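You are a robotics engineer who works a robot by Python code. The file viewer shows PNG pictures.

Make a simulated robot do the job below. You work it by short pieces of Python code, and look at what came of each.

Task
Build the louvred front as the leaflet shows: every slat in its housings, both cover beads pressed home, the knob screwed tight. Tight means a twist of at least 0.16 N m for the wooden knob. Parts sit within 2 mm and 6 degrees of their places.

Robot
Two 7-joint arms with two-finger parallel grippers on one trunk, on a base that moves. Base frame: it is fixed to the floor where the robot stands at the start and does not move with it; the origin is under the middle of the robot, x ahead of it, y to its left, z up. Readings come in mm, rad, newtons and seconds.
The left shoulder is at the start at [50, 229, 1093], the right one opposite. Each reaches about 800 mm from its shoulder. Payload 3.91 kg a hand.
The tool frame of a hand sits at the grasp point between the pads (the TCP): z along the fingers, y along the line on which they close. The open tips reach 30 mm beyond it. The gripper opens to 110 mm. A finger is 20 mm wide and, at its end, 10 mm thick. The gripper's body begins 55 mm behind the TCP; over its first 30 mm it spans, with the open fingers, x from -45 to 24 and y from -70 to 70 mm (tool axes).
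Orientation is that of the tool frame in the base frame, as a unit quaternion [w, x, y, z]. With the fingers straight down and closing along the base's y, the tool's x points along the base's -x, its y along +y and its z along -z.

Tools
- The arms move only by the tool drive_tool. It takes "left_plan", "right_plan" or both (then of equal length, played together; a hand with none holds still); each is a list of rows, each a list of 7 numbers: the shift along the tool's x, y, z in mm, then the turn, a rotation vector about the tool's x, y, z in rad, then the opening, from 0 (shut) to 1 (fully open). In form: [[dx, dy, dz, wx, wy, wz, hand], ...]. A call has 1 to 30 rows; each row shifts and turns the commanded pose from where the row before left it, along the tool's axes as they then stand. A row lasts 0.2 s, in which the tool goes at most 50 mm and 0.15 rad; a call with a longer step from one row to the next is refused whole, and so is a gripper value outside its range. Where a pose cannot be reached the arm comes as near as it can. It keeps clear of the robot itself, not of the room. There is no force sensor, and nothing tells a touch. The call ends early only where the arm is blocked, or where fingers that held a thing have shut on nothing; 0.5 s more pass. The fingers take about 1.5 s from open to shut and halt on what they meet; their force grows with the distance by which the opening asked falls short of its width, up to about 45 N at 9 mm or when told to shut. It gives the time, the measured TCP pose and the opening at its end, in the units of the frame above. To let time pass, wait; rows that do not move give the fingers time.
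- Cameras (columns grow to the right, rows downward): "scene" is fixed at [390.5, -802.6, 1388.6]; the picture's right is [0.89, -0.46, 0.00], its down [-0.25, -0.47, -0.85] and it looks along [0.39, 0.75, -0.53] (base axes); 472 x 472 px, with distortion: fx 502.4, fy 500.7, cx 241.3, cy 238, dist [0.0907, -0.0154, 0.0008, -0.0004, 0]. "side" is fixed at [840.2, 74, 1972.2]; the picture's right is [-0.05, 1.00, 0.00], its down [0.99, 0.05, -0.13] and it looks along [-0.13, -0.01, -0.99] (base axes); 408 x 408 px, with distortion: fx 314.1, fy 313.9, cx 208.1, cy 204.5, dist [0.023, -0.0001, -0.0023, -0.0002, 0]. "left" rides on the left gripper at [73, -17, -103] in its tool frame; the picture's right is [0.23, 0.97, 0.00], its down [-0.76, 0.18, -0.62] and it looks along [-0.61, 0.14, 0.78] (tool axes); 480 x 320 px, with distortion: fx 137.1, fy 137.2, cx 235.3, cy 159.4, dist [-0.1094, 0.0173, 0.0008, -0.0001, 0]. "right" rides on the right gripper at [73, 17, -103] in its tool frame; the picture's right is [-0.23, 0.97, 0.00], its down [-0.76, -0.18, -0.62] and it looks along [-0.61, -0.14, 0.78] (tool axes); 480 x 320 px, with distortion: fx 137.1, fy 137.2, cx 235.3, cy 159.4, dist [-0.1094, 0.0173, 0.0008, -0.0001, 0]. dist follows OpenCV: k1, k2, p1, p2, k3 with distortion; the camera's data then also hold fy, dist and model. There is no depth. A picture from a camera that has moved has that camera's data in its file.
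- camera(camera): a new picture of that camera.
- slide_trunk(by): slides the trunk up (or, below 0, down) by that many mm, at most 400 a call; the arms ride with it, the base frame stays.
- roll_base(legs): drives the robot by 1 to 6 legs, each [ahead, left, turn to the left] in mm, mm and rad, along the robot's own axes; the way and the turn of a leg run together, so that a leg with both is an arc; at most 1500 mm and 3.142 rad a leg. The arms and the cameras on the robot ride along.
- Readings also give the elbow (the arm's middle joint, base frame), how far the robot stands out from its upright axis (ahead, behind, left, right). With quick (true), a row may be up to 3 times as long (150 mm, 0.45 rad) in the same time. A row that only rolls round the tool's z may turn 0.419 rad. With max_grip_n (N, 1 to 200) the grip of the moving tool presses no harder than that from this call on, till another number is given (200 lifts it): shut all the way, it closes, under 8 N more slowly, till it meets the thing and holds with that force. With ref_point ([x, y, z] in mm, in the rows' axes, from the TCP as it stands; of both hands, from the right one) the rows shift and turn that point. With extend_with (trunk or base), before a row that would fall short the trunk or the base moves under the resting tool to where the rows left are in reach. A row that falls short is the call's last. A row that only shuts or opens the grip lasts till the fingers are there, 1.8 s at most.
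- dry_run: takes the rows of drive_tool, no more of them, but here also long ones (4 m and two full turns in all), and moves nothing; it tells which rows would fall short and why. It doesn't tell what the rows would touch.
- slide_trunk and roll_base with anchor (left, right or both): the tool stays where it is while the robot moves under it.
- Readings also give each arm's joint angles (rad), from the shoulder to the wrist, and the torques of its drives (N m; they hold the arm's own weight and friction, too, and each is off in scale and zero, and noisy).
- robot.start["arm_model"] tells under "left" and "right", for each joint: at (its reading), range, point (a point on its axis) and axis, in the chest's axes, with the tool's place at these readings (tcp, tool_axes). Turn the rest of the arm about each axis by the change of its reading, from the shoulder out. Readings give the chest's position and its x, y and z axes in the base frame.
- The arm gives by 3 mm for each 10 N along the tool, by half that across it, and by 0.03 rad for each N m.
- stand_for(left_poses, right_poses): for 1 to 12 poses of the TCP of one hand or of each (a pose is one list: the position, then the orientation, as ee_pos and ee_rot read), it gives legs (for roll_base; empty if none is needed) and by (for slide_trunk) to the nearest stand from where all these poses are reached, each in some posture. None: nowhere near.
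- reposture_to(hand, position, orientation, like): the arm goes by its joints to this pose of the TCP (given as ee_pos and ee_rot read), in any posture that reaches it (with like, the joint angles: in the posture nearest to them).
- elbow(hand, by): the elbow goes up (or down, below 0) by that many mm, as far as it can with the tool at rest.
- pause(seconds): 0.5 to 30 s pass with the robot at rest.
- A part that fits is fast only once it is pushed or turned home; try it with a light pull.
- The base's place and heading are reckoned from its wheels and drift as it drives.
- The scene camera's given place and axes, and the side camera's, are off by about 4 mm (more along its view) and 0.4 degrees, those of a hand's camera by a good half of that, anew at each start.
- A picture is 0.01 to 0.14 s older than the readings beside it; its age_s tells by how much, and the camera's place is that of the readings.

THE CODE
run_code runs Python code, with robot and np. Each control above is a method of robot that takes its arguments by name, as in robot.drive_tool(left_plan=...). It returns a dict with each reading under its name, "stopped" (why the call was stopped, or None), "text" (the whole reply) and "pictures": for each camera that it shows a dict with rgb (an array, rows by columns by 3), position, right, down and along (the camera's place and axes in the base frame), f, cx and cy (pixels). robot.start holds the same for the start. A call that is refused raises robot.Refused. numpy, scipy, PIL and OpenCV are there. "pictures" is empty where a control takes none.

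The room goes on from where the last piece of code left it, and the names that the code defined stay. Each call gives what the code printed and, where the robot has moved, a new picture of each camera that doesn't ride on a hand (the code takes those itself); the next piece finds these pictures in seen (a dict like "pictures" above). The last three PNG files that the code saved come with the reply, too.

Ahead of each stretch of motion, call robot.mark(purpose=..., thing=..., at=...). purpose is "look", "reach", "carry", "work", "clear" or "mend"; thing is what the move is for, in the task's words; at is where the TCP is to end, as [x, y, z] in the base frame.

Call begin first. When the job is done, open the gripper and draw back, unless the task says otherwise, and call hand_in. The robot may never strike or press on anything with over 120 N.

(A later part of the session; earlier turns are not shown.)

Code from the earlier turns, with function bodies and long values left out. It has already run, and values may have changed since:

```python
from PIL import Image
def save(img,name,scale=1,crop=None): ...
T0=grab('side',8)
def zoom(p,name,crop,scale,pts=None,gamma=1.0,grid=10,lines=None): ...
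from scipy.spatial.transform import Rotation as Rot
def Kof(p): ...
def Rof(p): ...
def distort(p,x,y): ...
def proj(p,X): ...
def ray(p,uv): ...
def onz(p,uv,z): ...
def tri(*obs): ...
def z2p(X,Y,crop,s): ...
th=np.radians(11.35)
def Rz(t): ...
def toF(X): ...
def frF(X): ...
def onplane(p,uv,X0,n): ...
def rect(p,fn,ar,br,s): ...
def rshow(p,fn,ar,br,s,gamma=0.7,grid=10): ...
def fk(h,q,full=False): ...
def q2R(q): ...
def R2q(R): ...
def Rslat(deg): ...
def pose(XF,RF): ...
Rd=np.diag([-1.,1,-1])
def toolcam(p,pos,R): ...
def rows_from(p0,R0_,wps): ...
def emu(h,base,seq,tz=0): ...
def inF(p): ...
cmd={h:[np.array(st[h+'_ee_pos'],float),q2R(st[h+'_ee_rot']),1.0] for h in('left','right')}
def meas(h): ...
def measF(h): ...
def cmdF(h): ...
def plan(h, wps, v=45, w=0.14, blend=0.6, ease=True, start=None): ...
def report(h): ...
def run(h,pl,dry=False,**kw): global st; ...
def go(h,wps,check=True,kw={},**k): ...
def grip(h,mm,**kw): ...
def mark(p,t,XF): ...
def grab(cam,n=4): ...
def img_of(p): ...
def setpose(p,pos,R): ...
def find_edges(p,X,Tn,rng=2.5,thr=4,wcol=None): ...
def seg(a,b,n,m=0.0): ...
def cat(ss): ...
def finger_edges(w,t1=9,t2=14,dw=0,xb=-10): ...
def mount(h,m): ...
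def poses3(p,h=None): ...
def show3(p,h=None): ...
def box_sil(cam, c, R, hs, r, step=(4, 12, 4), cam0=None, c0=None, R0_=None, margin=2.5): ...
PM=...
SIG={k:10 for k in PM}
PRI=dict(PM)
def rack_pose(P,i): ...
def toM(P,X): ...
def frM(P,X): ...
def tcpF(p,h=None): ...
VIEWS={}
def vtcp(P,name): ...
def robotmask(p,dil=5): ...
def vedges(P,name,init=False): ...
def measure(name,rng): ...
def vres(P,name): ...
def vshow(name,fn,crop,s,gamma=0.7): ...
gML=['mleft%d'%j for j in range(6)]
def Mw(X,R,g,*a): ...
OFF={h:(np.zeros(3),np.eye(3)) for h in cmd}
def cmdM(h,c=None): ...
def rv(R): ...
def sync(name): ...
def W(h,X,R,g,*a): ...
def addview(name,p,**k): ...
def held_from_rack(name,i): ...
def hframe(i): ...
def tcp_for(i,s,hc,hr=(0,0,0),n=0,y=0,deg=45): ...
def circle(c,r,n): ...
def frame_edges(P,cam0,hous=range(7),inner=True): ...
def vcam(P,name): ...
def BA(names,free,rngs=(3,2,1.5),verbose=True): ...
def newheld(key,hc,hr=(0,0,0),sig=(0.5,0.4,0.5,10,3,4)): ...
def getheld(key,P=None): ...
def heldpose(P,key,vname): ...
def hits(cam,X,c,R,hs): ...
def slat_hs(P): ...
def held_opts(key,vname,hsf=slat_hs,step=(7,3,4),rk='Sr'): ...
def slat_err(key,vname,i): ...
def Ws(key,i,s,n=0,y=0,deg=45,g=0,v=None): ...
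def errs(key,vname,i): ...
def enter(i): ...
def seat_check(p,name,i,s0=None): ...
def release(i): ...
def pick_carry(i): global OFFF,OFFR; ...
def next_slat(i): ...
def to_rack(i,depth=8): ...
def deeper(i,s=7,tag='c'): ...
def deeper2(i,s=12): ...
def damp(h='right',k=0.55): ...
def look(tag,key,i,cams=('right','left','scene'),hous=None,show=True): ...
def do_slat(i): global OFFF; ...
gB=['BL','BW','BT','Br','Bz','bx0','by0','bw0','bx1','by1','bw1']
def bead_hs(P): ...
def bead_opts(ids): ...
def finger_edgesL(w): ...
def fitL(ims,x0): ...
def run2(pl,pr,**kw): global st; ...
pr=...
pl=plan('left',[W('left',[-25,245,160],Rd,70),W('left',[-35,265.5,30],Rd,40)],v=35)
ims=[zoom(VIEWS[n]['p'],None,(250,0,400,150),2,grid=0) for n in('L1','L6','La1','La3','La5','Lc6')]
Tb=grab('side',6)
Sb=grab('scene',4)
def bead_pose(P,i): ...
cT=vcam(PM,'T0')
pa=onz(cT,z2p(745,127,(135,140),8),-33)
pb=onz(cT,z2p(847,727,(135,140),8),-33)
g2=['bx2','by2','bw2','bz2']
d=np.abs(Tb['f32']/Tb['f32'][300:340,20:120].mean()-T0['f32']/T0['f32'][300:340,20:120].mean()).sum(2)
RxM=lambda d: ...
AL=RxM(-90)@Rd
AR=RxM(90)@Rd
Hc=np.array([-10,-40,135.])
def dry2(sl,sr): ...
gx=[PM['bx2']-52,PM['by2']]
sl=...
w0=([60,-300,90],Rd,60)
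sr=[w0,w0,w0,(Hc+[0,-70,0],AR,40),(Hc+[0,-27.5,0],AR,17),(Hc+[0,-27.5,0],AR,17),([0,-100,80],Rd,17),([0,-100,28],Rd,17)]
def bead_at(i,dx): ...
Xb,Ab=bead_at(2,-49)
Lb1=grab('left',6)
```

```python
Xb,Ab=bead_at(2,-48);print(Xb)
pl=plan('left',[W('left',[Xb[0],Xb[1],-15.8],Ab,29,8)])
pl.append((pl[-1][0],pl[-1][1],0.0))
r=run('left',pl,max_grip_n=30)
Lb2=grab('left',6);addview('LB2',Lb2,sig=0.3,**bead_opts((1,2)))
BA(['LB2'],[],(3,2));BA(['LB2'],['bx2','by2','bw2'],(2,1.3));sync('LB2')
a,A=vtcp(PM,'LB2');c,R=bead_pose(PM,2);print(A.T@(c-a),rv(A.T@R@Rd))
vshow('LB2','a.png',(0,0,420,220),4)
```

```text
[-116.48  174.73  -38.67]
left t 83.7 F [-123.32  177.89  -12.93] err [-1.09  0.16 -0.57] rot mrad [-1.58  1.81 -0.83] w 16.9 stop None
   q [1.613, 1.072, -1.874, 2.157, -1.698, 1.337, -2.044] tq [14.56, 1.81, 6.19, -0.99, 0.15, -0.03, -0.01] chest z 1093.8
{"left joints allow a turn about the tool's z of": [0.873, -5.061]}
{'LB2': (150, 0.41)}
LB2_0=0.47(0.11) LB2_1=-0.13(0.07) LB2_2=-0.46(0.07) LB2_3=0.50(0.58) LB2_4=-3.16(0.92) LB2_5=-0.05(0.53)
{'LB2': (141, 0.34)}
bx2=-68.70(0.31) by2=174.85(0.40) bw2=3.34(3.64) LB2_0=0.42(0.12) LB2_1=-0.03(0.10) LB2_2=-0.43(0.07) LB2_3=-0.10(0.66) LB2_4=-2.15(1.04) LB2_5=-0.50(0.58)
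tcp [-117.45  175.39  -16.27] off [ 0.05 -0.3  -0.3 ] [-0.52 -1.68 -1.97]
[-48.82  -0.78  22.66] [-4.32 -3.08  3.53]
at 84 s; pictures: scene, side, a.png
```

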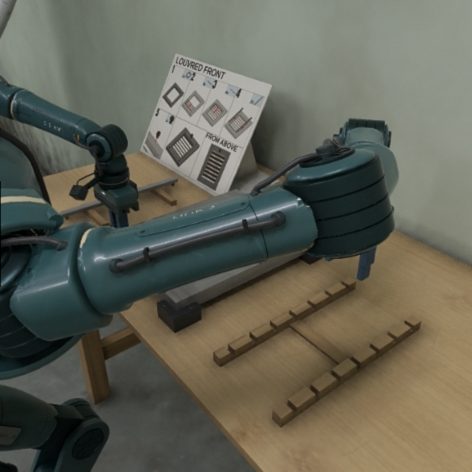

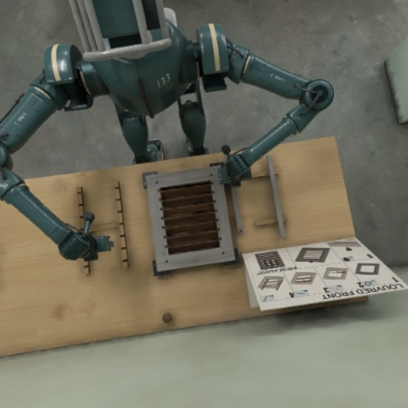

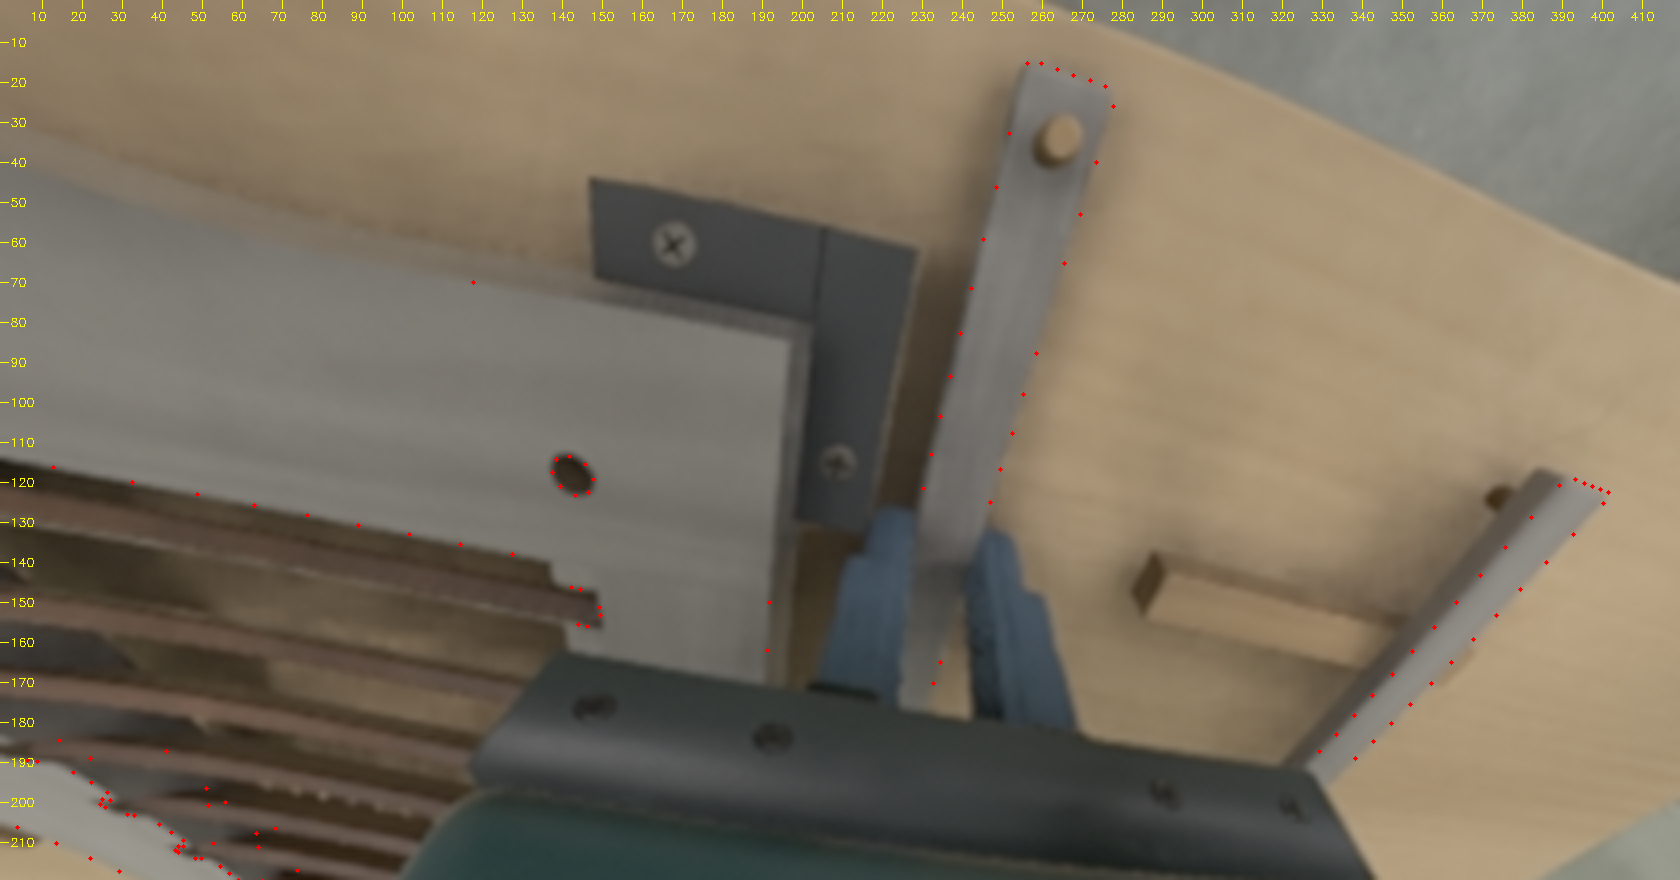

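```python
sync('RW')
a,A=cmdM('left')
pl=plan('left',[Mw(a+[0,2,14],A,0,12),Mw(a+[0,2,70],A,0,25),W('left',Hc+[-48.8,27.6,0],AL,0)],w=0.125)
pr=plan('right',[W('right',Hc+[0,-27.5-30,0],AR,36)],w=0.095)
print(len(pl),len(pr))
mark('mend','upturned cover bead',frM(PM,Hc+[-48.8,27.6,0]))
run2(pl,pr)
Lh=grab('left',6);Rh_=grab('right',6);Sh=grab('scene',4);Th=grab('side',4)
for p in(Lh,Rh_):
    a,A=tcpF(p);print(toM(PM,a),rv(A@(AL if p is Lh else AR).T))
zoom(Lh,'a.png',(100,0,400,200),4,gamma=0.8);zoom(Rh_,'b.png',(100,0,400,200),4,gamma=0.8);zoom(Th,'c.png',(110,140,260,290),7,gamma=0.8)
```

```text
tcp [  59.44 -300.54   88.53] off [ 0.16  0.18 -0.74] [4.46 2.64 4.42]
18 18
left t 87.9 F [-61.83 -11.21 139.47] err [ 1.71 -1.16  0.56] rot mrad [3.98 0.72 3.72] w 16.9 stop None
   q [0.873, 0.892, -1.042, 1.892, -0.517, 0.707, -3.005] tq [16.92, 4.27, 6.4, 1.91, 0.7, -0.31, -0.02] chest z 1093.7
right t 87.9 F [-13.25 -95.92 138.27] err [ 1.58 -0.3  -1.08] rot mrad [-0.33 -2.56  1.68] w 36.1 stop None
   q [0.963, 0.754, -1.084, 1.695, -0.527, 0.754, -3.009] tq [11.48, 2.44, 5.61, 3.02, 0.73, -0.12, -0.05] chest z 1093.7
[-57.18 -12.86 135.1 ] [4.97 1.89 5.92]
[ -9.43 -97.75 134.66] [-5.19 -5.33 -1.71]
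at 88 s; pictures: scene, side, a.png, b.png, c.png
```

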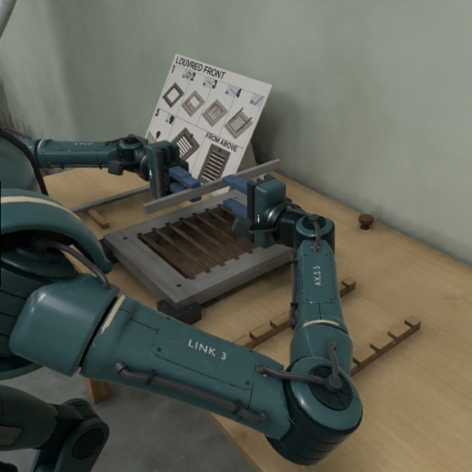

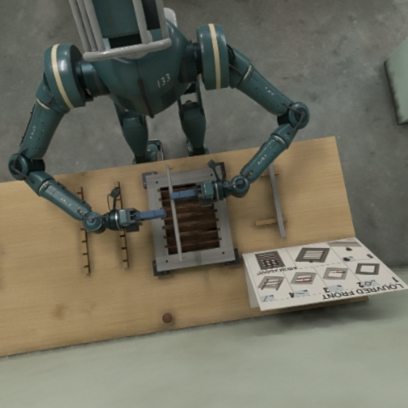

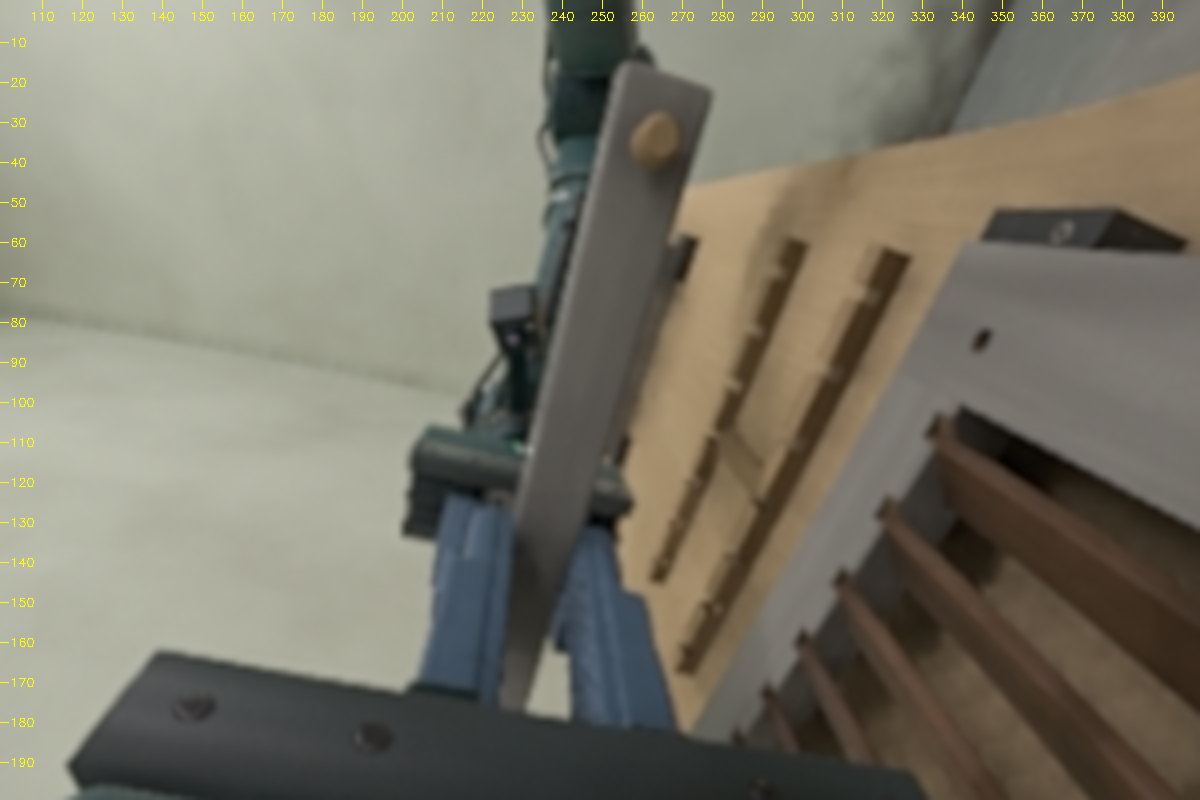

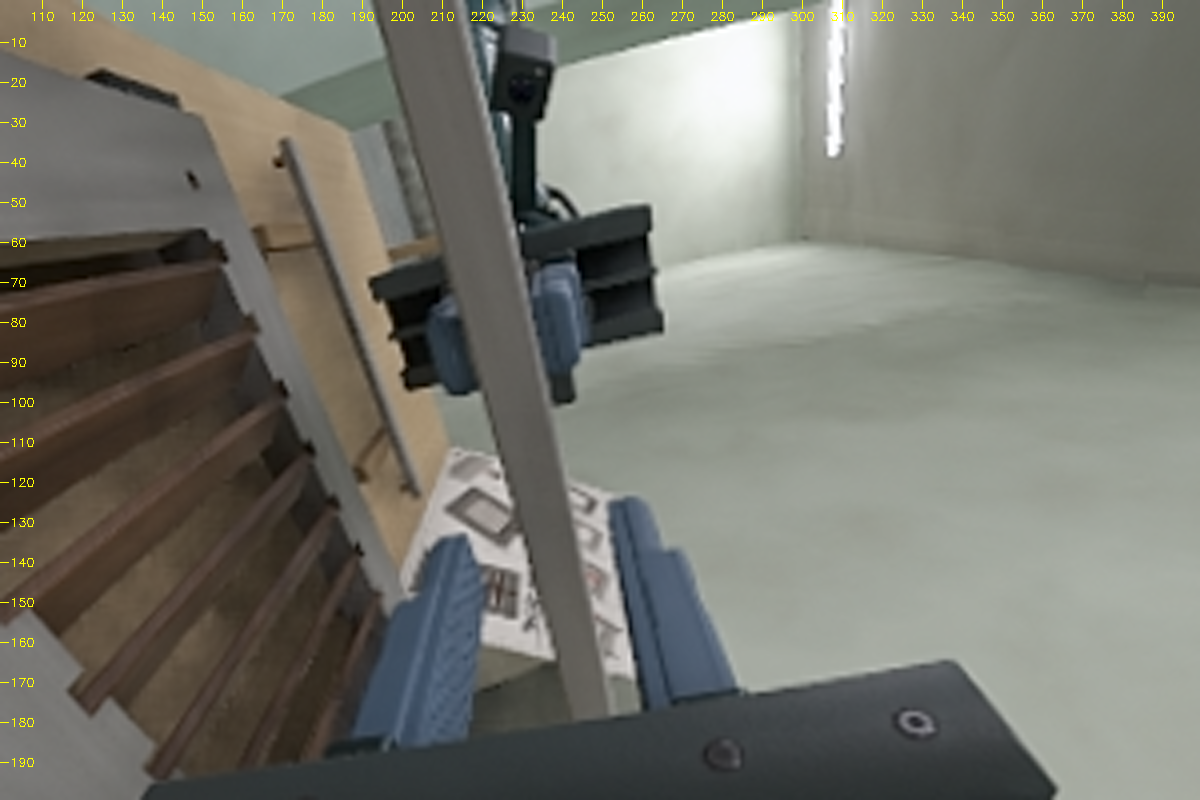

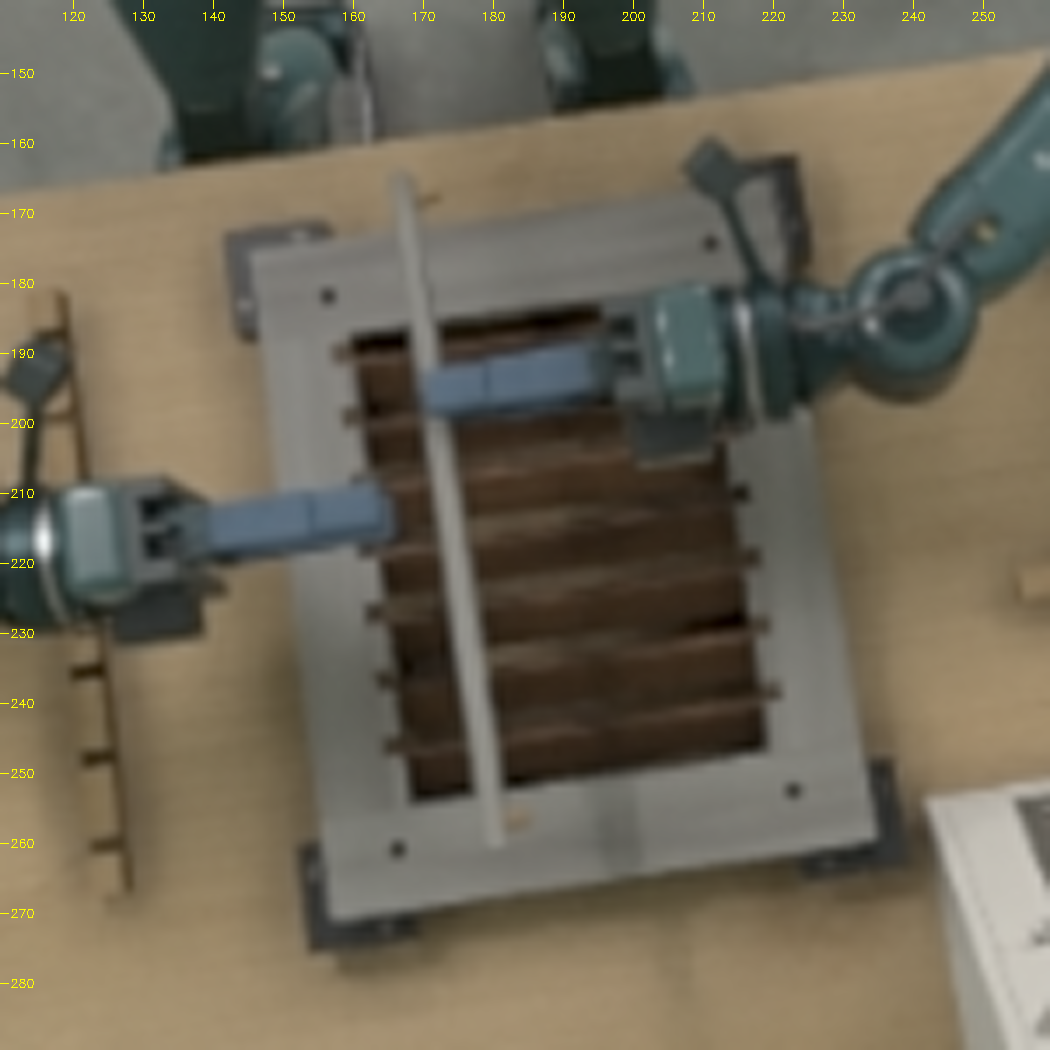

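```python
addview('Lh',Lh,sig=0.3,mask=[[(195,0),(290,0),(275,200),(195,200)]]);addview('Rh',Rh_,mask=[[(190,0),(290,0),(290,200),(205,200)]])
BA(['Lh','Rh'],[],(3,2,1.3));sync('Lh');sync('Rh')
aL,AL_=vtcp(PM,'Lh');aR,AR_=vtcp(PM,'Rh')
bc=aL+AL_@[-48.8,-0.3,27.6];BR=AL_@Rot.from_rotvec([0,-0.003,0]).as_matrix()@RxM(180)
print(bc,rv(BR@AR.T),rv(AR_@AR.T))
Xr=bc-BR[:,2]*27.4
mark('mend','upturned cover bead',frM(PM,Xr))
pl=plan('right',[W('right',Xr,AR_,30,12)])
print(run('right',pl,dry=True))
r=run('right',pl)
Rh2=grab('right',6);Th2=grab('side',4)
addview('Rh2',Rh2,mask=[[(190,0),(290,0),(290,200),(205,200)]]);BA(['Rh2'],[],(3,2,1.3));sync('Rh2')
aR,AR_=vtcp(PM,'Rh2');print(AR_.T@(bc-aR),rv(AR_.T@BR))
c=vcam(PM,'Rh2');X,T,_,_=box_sil(c['position'],bc,BR,[154.6,8.5,4],1,step=(6,3,3));uv=proj(c,X);uv=uv[(abs(uv)<1000).all(1)]
zoom(Rh2,'a.png',(150,0,330,200),5,gamma=0.8,pts=uv);zoom(Th2,'c.png',(130,170,230,250),10,gamma=0.8)
```

```text
{'Lh': (108, 0.31), 'Rh': (186, 0.45)}
Lh_0=-0.44(0.18) Lh_1=-0.91(0.22) Lh_2=-0.73(0.15) Lh_3=-3.27(1.53) Lh_4=-0.96(1.23) Lh_5=3.73(0.85) Rh_0=-1.17(0.15) Rh_1=0.17(0.08) Rh_2=0.51(0.18) Rh_3=0.06(0.78) Rh_4=2.36(0.82) Rh_5=2.12(0.51)
tcp [-57.62 -13.76 134.37] off [ 1.23 -1.66 -0.93] [ 1.17 -0.73  7.49]
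tcp [-10.6  -97.58 135.17] off [-0.44  0.1  -0.57] [-0.67 -0.32  4.65]
[ -8.56 -40.9  134.58] [ 1.69  0.95 12.46] [-5.12 -2.97  0.23]
every row is in reach
right t 89.0 F [-12.11 -67.39 138.47] err [ 0.34 -1.05 -0.25] rot mrad [-0.34 -2.56  4.49] w 30.2 stop None
   q [0.927, 0.658, -1.023, 1.681, -0.668, 0.735, -2.908] tq [11.56, 1.69, 5.65, 3.48, 0.67, -0.34, -0.01] chest z 1092.4
{"right joints allow a turn about the tool's z of": [6.283, -0.349]}
{'Rh2': (183, 0.5)}
Rh2_0=-1.48(0.13) Rh2_1=-0.40(0.08) Rh2_2=-0.15(0.15) Rh2_3=-1.53(0.76) Rh2_4=3.51(0.77) Rh2_5=2.62(0.50)
tcp [ -9.33 -69.29 135.02] off [-1.55 -0.89 -0.09] [-2.77  0.58  7.3 ]
[-0.85 -0.24 28.39] [-8.92  9.58  2.99]
at 89 s; pictures: scene, side, a.png, c.png
```

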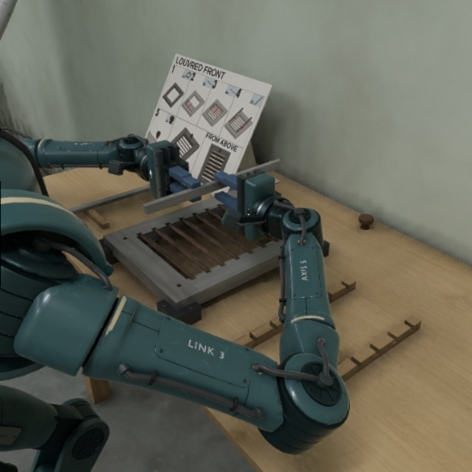

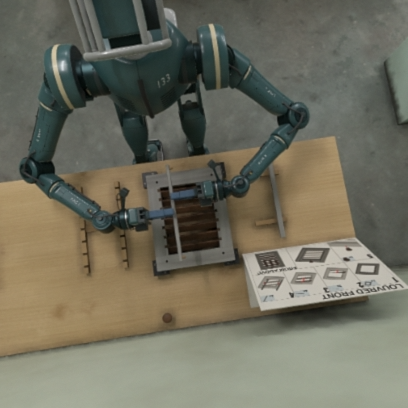

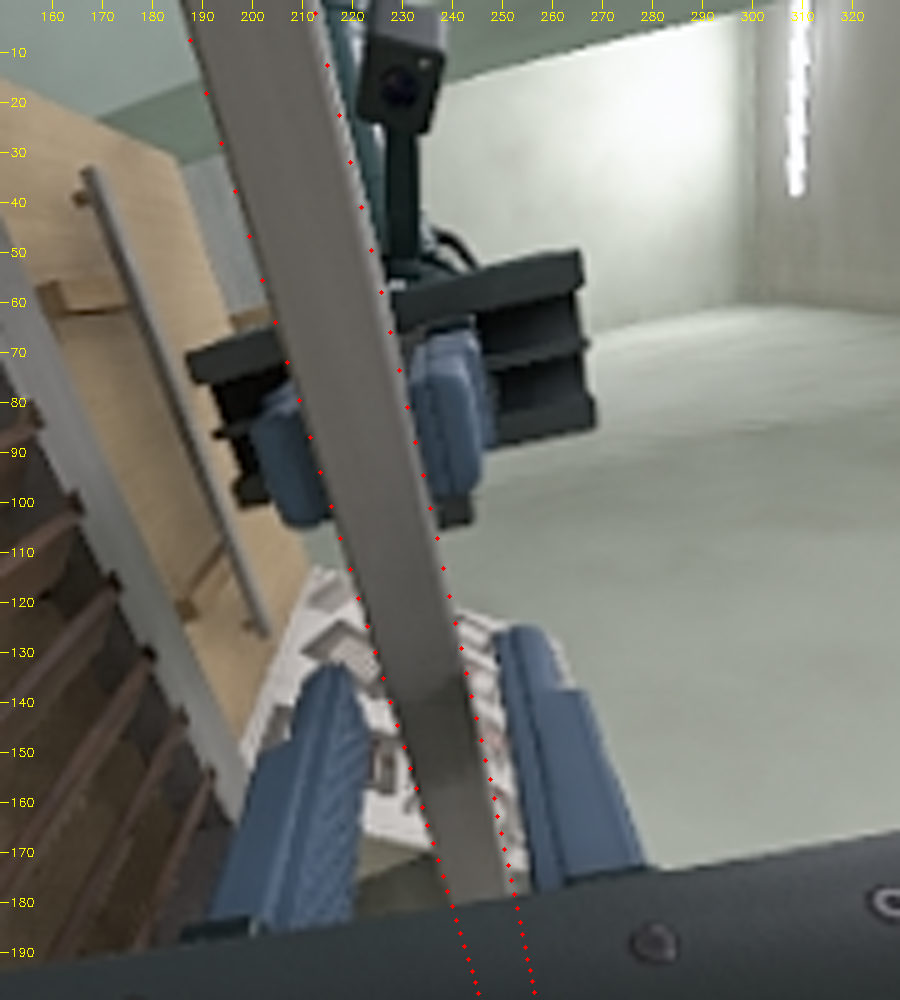

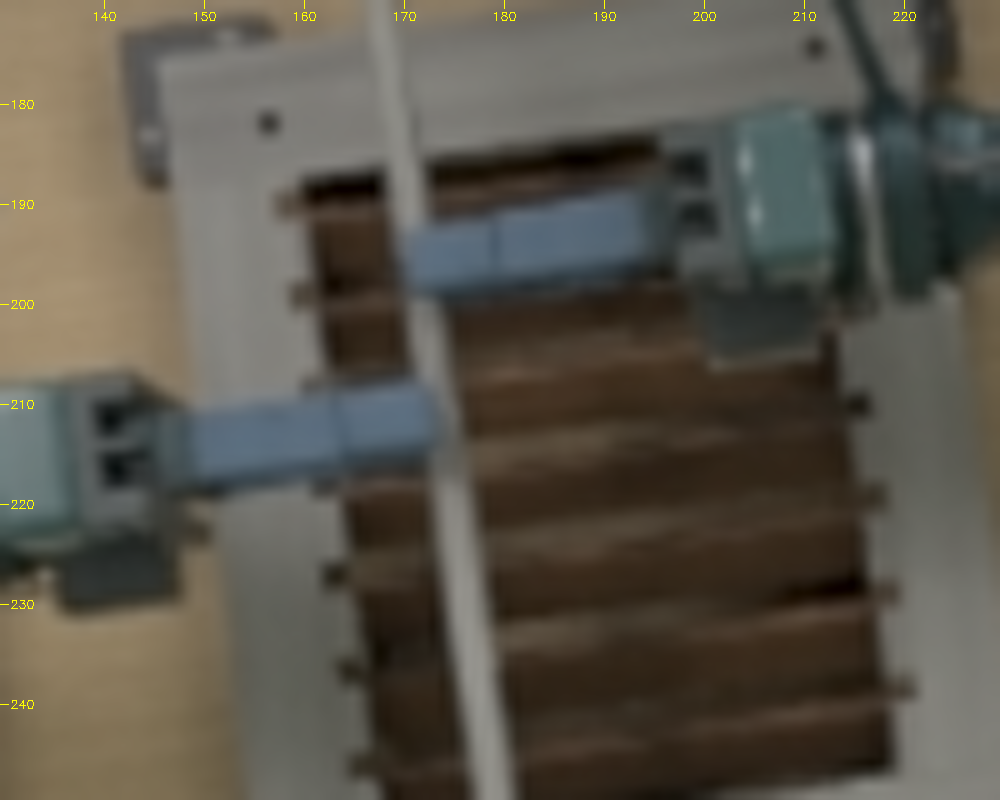

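```python
a,A=cmdM('right')
pl=plan('right',[Mw(a+A[:,2]*0.9,A,None)],ease=False);pl.append((pl[-1][0],pl[-1][1],0.0))
r=run('right',pl,max_grip_n=200)
assert 15<r['right_width']<18
r=grip('left',36)
Lh3=grab('left',6);Rh3=grab('right',6);Sh3=grab('scene',4);Th3=grab('side',4)
zoom(Lh3,'a.png',(100,0,400,200),4,gamma=0.8);zoom(Rh3,'b.png',(100,0,400,200),4,gamma=0.8);zoom(Sh3,'c.png',(130,140,300,240),8,gamma=0.8)
```

```text
right t 89.9 F [-12.66 -65.03 137.67] err [-0.21  0.4  -1.04] rot mrad [-3.29 -3.67  5.9 ] w 16.9 stop None
   q [0.904, 0.644, -0.993, 1.681, -0.707, 0.745, -2.882] tq [11.6, 1.85, 5.51, 3.52, 0.74, -0.26, -0.06] chest z 1091.4
{"right joints allow a turn about the tool's z of": [6.283, -0.349]}
left t 90.7 F [-61.81 -11.11 139.37] err [ 1.73 -1.06  0.46] rot mrad [ 6.66 -0.96  5.13] w 36.0 stop None
   q [0.874, 0.892, -1.044, 1.892, -0.517, 0.709, -3.005] tq [15.73, 3.29, 7.39, 1.14, 0.72, -0.2, 0.11] chest z 1091.4
{"left joints allow a turn about the tool's z of": [0.524, -6.283]}
at 91 s; pictures: scene, side, a.png, b.png, c.png
```

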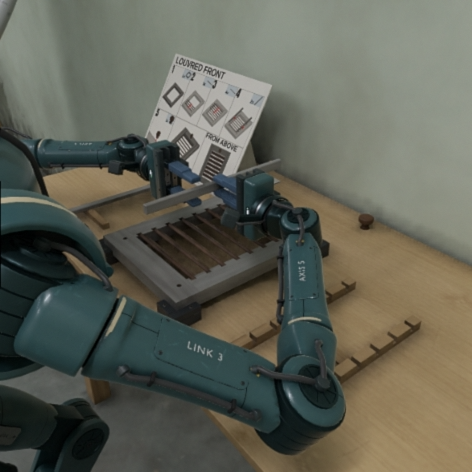

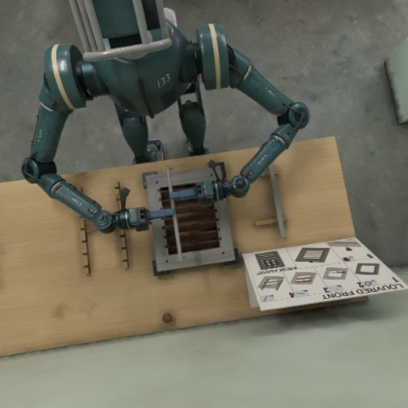

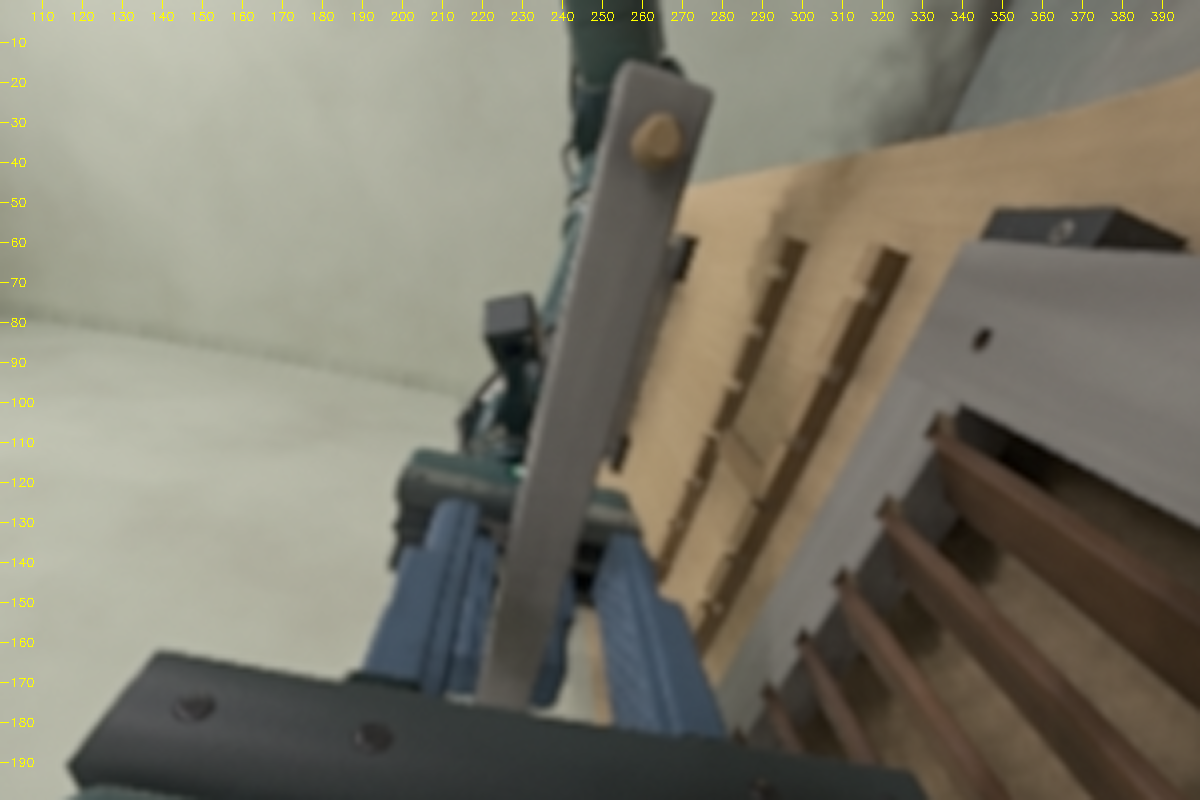

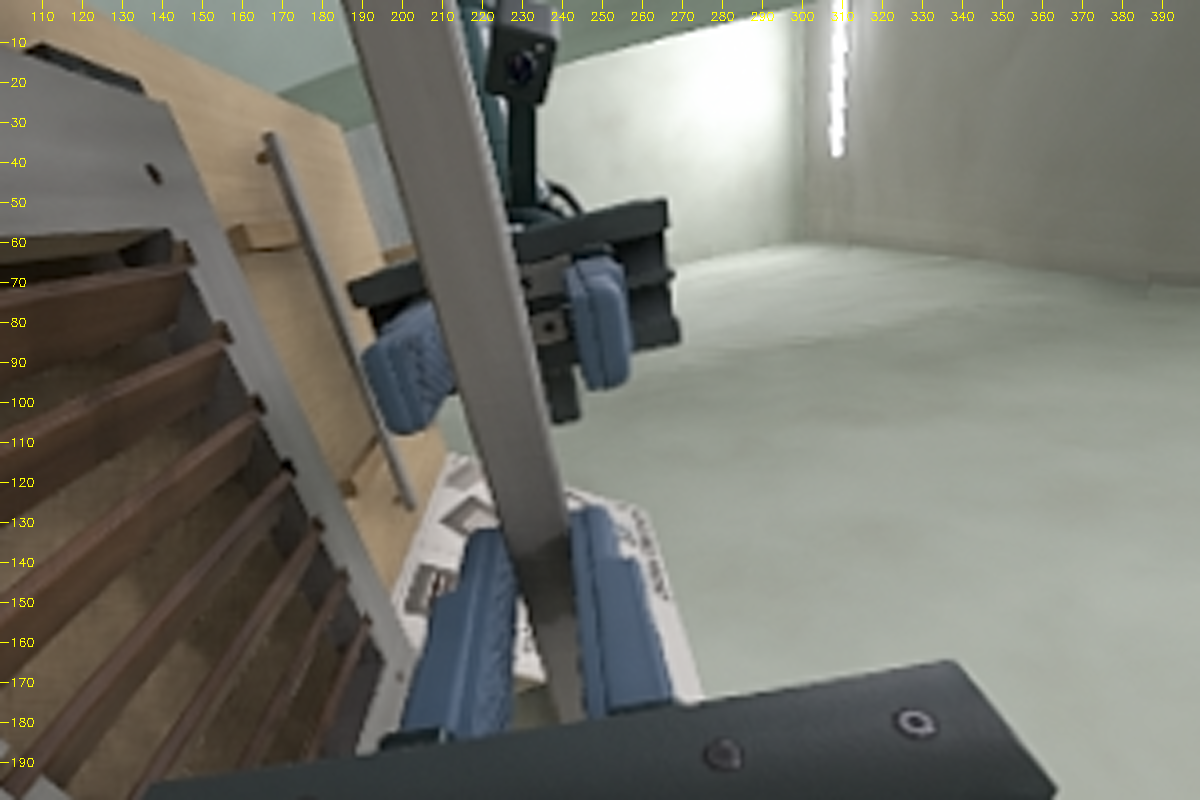

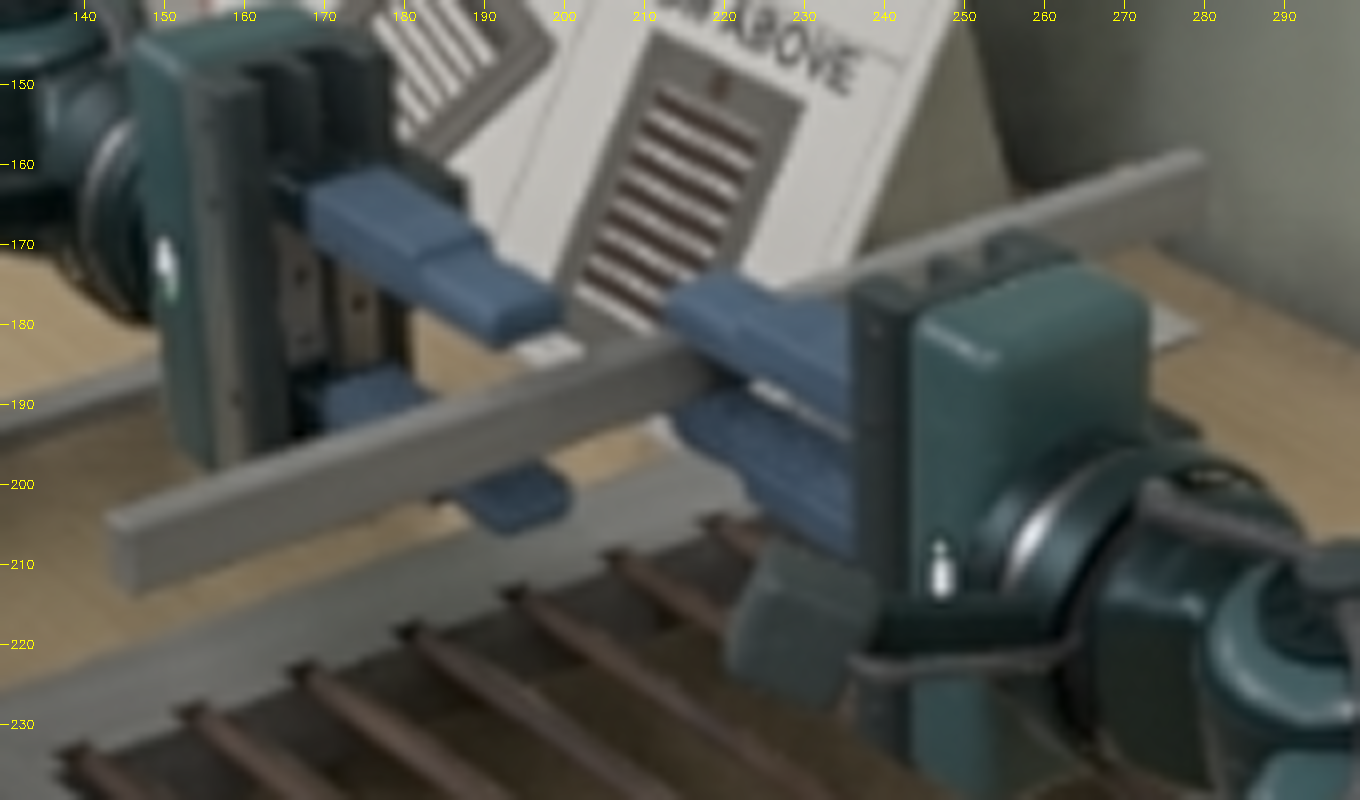

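```python
for k,v_,s_ in(('BW2',17.1,0.2),('BT2',8,0.7),('Br2',1,0.3),('PL',12,2),('Pr',3.5,0.3),('Px',142.8,1)): PM[k]=PRI[k]=v_;SIG[k]=s_
def bead_hs2(P): return np.array([P['BL']/2,P['BW2']/2,P['BT2']/2])
def peg_edges(P,cl,cl0):
    ss=[];z0=P['BT2']/2
    for sg in(-1,1):
        c=np.array([sg*P['Px'],0,0]);d=(c-cl)*[1,1,0];d/=np.linalg.norm(d);n=np.array([-d[1],d[0],0])
        for e in(-1,1): ss.append(seg(c+e*n*P['Pr']+[0,0,z0],c+e*n*P['Pr']+[0,0,z0+P['PL']],5,1.5))
        a=np.radians(np.linspace(-60,60,5));s=-1 if cl0[2]<16 else 1
        ss.append((c+[0,0,z0+P['PL']]+P['Pr']*(s*np.cos(a)[:,None]*d+np.sin(a)[:,None]*n),-s*np.sin(a)[:,None]*d+np.cos(a)[:,None]*n))
    return cat(ss)
def hbead_opts(key,vname,top=False,pegs=True):
    def pose(P): return heldpose(P,key,vname) if vname else (getheld(key,P)[0],Rot.from_rotvec(getheld(key,P)[1]/1000).as_matrix()@Rd)
    def extra(P,name,c,init):
        v=VIEWS[name];bc,BR=pose(P);hs=bead_hs2(P)
        if top: X,T,b0,_=box_sil(c['position'],bc-BR[:,2]*(hs[2]-0.45),BR,[hs[0],hs[1],0.45],0.4,step=(7,3,3),cam0=None if init else v['b0']['h'])
        else: X,T,b0,_=box_sil(c['position'],bc,BR,hs,P['Br2'],step=(7,3,3),cam0=None if init else v['b0']['h'])
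        if init: v['b0']['h']=b0;v['nh']=len(X)
        Xp,Tp=peg_edges(P,BR.T@(c['position']-bc),v['b0']['h'][0])
        return np.vstack([X,Xp@BR.T+bc]),np.vstack([T,Tp@BR.T])
    def vis(P,name,c,X):
        v=VIEWS[name];ok=np.ones(len(X),bool);nh=v['nh']+30;bc,BR=pose(P);hs=bead_hs2(P)
        ok[:-nh]=~hits(c['position'],X[:-nh],bc,BR,hs+2.5)
        for sg in(-1,1): ok[:-nh]&=~hits(c['position'],X[:-nh],bc+BR@[sg*P['Px'],0,10],BR,[5.5,5.5,7])
        ok[-30:]=~hits(c['position'],X[-30:],bc,BR,hs+0.7)&(X[-30:,2]>0.7)&pegs
        if vname:
            a,A=vtcp(P,vname);w=VIEWS[vname]['p']['st'][VIEWS[vname]['p']['cam']+'_width']/2
            for sg in(-1,1): ok&=~hits(c['position'],X,a+A@[0,sg*(w+7),-12],A,[12,9,44])
            ok&=~hits(c['position'],X,a+A@[-10,0,-85],A,[36,68,32])
        return ok
    return dict(extra=extra,vis=vis,link=vname)
kb=newheld('b0',[-1,0,27],(0,7,0),sig=(2,0.4,1.5,3,6,3))
addview('Rh3',Rh3,mask=[[(185,58),(272,45),(272,110),(185,110)]],**hbead_opts('b0','Rh3'))
addview('Lh3',Lh3,sig=0.3,**hbead_opts('b0','Rh3'))
addview('Sh3',Sh3,same='S0',frame=False,**hbead_opts('b0','Rh3',pegs=False))
addview('Th3',Th3,same='T0',frame=False,sig=0.5,**hbead_opts('b0','Rh3'))
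BA(['Rh3','Lh3'],kb,(3,2))
BA(['Rh3','Lh3','Sh3'],kb+['BW2','BT2','Px'],(1.8,1.3))
vshow('Lh3','a.png',(180,0,330,190),5);vshow('Sh3','b.png',(130,140,300,240),8);measure('Th3',1.5);vshow('Th3','c.png',(140,155,220,270),8)
```

```text
{'Rh3': (187, 0.47), 'Lh3': (143, 0.35)}
b0:0=-0.74(0.23) b0:1=-0.18(0.14) b0:2=25.49(0.65) b0:3=0.33(2.99) b0:4=3.75(4.60) b0:5=3.06(1.32) Rh3_0=-1.32(0.13) Rh3_1=0.05(0.09) Rh3_2=1.02(0.15) Rh3_3=0.21(0.81) Rh3_4=3.29(0.75) Rh3_5=0.79(0.52) Lh3_0=-0.05(0.18) Lh3_1=-0.93(0.21) Lh3_2=-0.21(0.13) Lh3_3=-3.80(1.41) Lh3_4=-1.27(1.18) Lh3_5=3.80(0.90)
{'Rh3': (189, 0.47), 'Lh3': (149, 0.37), 'Sh3': (39, 0.34)}
b0:0=-0.91(0.20) b0:1=0.12(0.12) b0:2=26.07(0.32) b0:3=0.50(2.95) b0:4=6.73(2.54) b0:5=4.08(1.16) BW2=17.70(0.12) BT2=9.25(0.38) Px=143.55(0.18) Rh3_0=-1.27(0.12) Rh3_1=0.06(0.08) Rh3_2=1.13(0.12) Rh3_3=-0.36(0.66) Rh3_4=3.42(0.69) Rh3_5=0.93(0.51) Lh3_0=0.09(0.16) Lh3_1=-0.92(0.20) Lh3_2=-0.24(0.13) Lh3_3=-3.87(1.37) Lh3_4=-0.34(1.08) Lh3_5=3.70(0.90)
at 91 s; pictures: a.png, b.png, c.png
```

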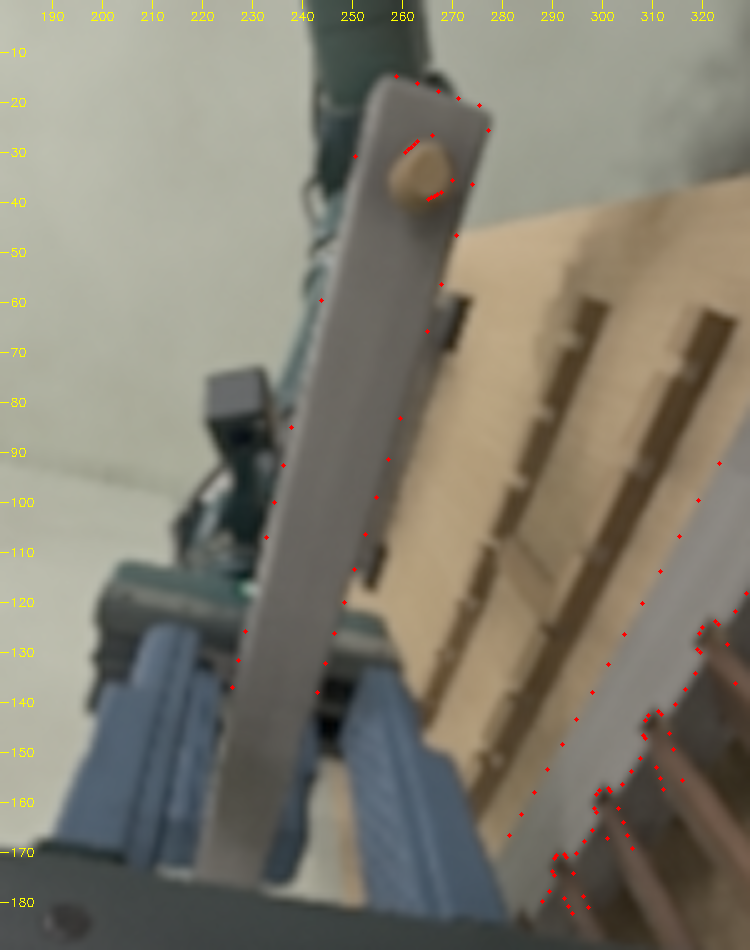

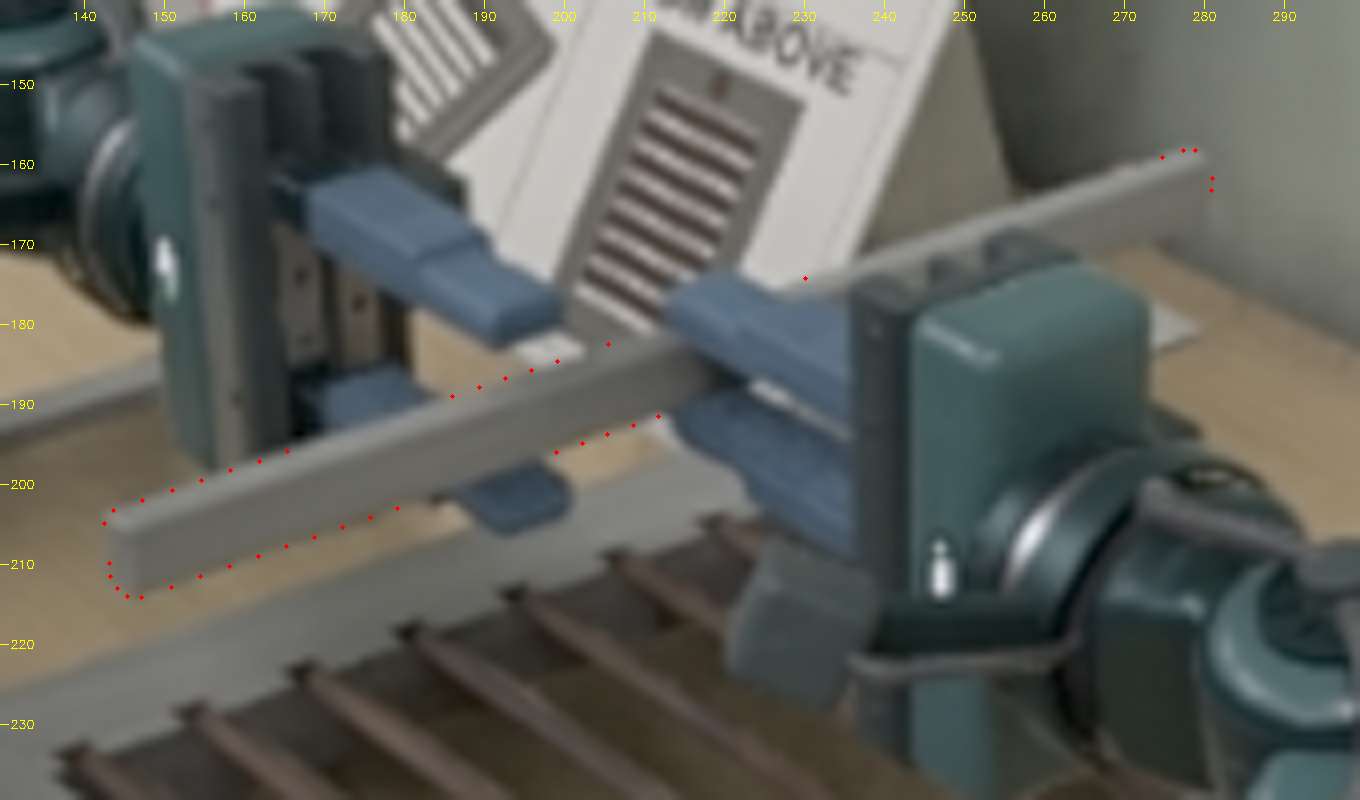

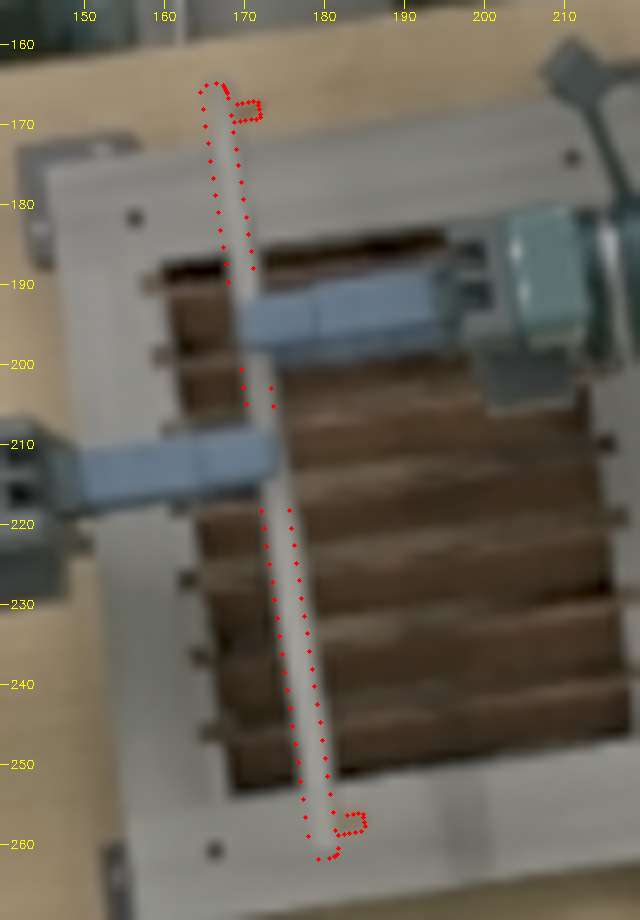

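```python
PRI['BW2']=17.9;PRI['BT2']=9;SIG['BT2']=0.3;PM['Px']=PRI['Px']=PM['hx'];PM['PL']=PRI['PL']=10.5
def Wb(h,key,side,zb,dx=0,dy=0,pitch=0,g=0,v=None):
    hc,hr_=getheld(key);BR=Rot.from_euler('y',pitch/1000).as_matrix()@Rd
    A=BR@Rot.from_rotvec(hr_/1000).as_matrix().T
    X=np.array([dx,side*PM['hy']+dy,zb+PM['BT2']/2])-A@hc
    return W(h,X,A,g,*([v] if v else []))
sync('RW');OFF['right']=(np.array([0.3,0.3,-0.5]),Rot.from_rotvec(np.array([3,0,3.])/1000).as_matrix())
OFF['left']=(np.array([0.6,-0.9,0]),Rot.from_rotvec(np.array([2,-2,-1.])/1000).as_matrix())
a,A=cmdM('left');b,B_=cmdM('right')
pl=plan('left',[Mw(a+[0,35,0],A,36,22),W('left',[-65,135,100],Rd,40)],w=0.115)
pr=plan('right',[Mw(b+[0,-8,0],B_,0,6),Wb('right','b0',-1,42),Wb('right','b0',-1,15,v=10)],w=0.125)
print(len(pl),len(pr))
mark('carry','first cover bead',Wb('right','b0',-1,0)[0])
run2(pl,pr)
def peg_err(key,vname,side):
    bc,BR=heldpose(PM,key,vname);out=[]
    for sg,nm in((1,'near'),(-1,'far ')):
        e=bc+BR@[sg*PM['Px'],0,PM['BT2']/2+PM['PL']]-[-sg*PM['hx'],side*PM['hy'],0];print(nm,'peg tip - hole',e);out.append(e)
    print('rot',rv(BR@Rd.T),'PL',round(PM['PL'],2));return np.array(out)
def lookb(tag,h,key,side,free=(),show=True,scene=False):
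    o='left' if h=='right' else 'right';n=h[0].upper()+tag;n2=o[0].upper()+tag
    addview(n,grab(h,5),**hbead_opts(key,n));addview(n2,grab(o,6),sig=0.3,**hbead_opts(key,n))
    addview('S'+tag,grab('scene',4),same='S0',frame=False,**hbead_opts(key,n))
    ks=['%s:%d'%(key,j) for j in range(6)]
    BA([n,n2],[],(3,2),False);BA([n,n2]+(['S'+tag] if scene else []),ks+list(free),(1.6,1.2),2)
    print('held',*getheld(key));e=peg_err(key,n,side);sync(n)
    if show:
        vshow(n,'a.png',(60,0,420,200),3)
        for nn,fn in((n2,'b.png'),('S'+tag,'c.png')):
            ims=[]
            for sg in(-1,1):
                u=proj(vcam(PM,nn),[sg*143,side*100,6]);Hh,Ww=VIEWS[nn]['p']['f32'].shape[:2]
                u=np.clip(u,[18,14],[Ww-18,Hh-14]).astype(int);cr=(u[0]-18,u[1]-14,u[0]+18,u[1]+14)
                ims.append(np.vstack([zoom(VIEWS[nn]['p'],None,cr,15,gamma=0.7),vshow(nn,None,cr,15)]))
            Image.fromarray(np.hstack(ims)).save(fn)
    return e
for k in kb: PRI[k]=PM[k]
for k,s_ in zip(kb,(0.4,0.2,0.5,3,3,1.5)): SIG[k]=s_
e=lookb('p0','right','b0',-1,['PL'])
```

```text
tcp [  59.44 -300.54   88.53] off [ 0.16  0.18 -0.74] [4.46 2.64 4.42]
17 18
left t 94.8 F [-71.34 138.08 102.87] err [-1.02  0.14 -0.74] rot mrad [2.6  3.98 5.02] w 39.0 stop None
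   q [1.541, 0.88, -1.381, 1.969, -1.517, 1.735, -2.047] tq [16.42, 2.03, 6.56, -1.61, 0.0, -0.21, -0.07] chest z 1092.6
right t 94.8 F [ -7.   -99.83  49.57] err [-0.95 -1.1  -0.24] rot mrad [-0.28 -1.03  2.94] w 16.9 stop None
   q [1.655, 0.316, -1.707, 1.524, -1.496, 1.464, -1.941] tq [13.45, -0.24, 5.8, 0.1, 0.04, -0.01, -0.07] chest z 1092.6
{'Rp0': (110, 0.51), 'Lp0': (193, 0.27)}
held [-0.77  0.06 26.42] [1.04 7.61 4.98]
near peg tip - hole [-1.72 -1.05  4.77]
far  peg tip - hole [-1.72 -0.87  4.85]
rot [-2.39 -0.28  0.61] PL 9.76
tcp [  -2.7  -101.31   45.6 ] off [-1.32 -0.52 -0.59] [ 1.15 -1.16  4.52]
at 95 s; pictures: scene, side, a.png, b.png, c.png
```

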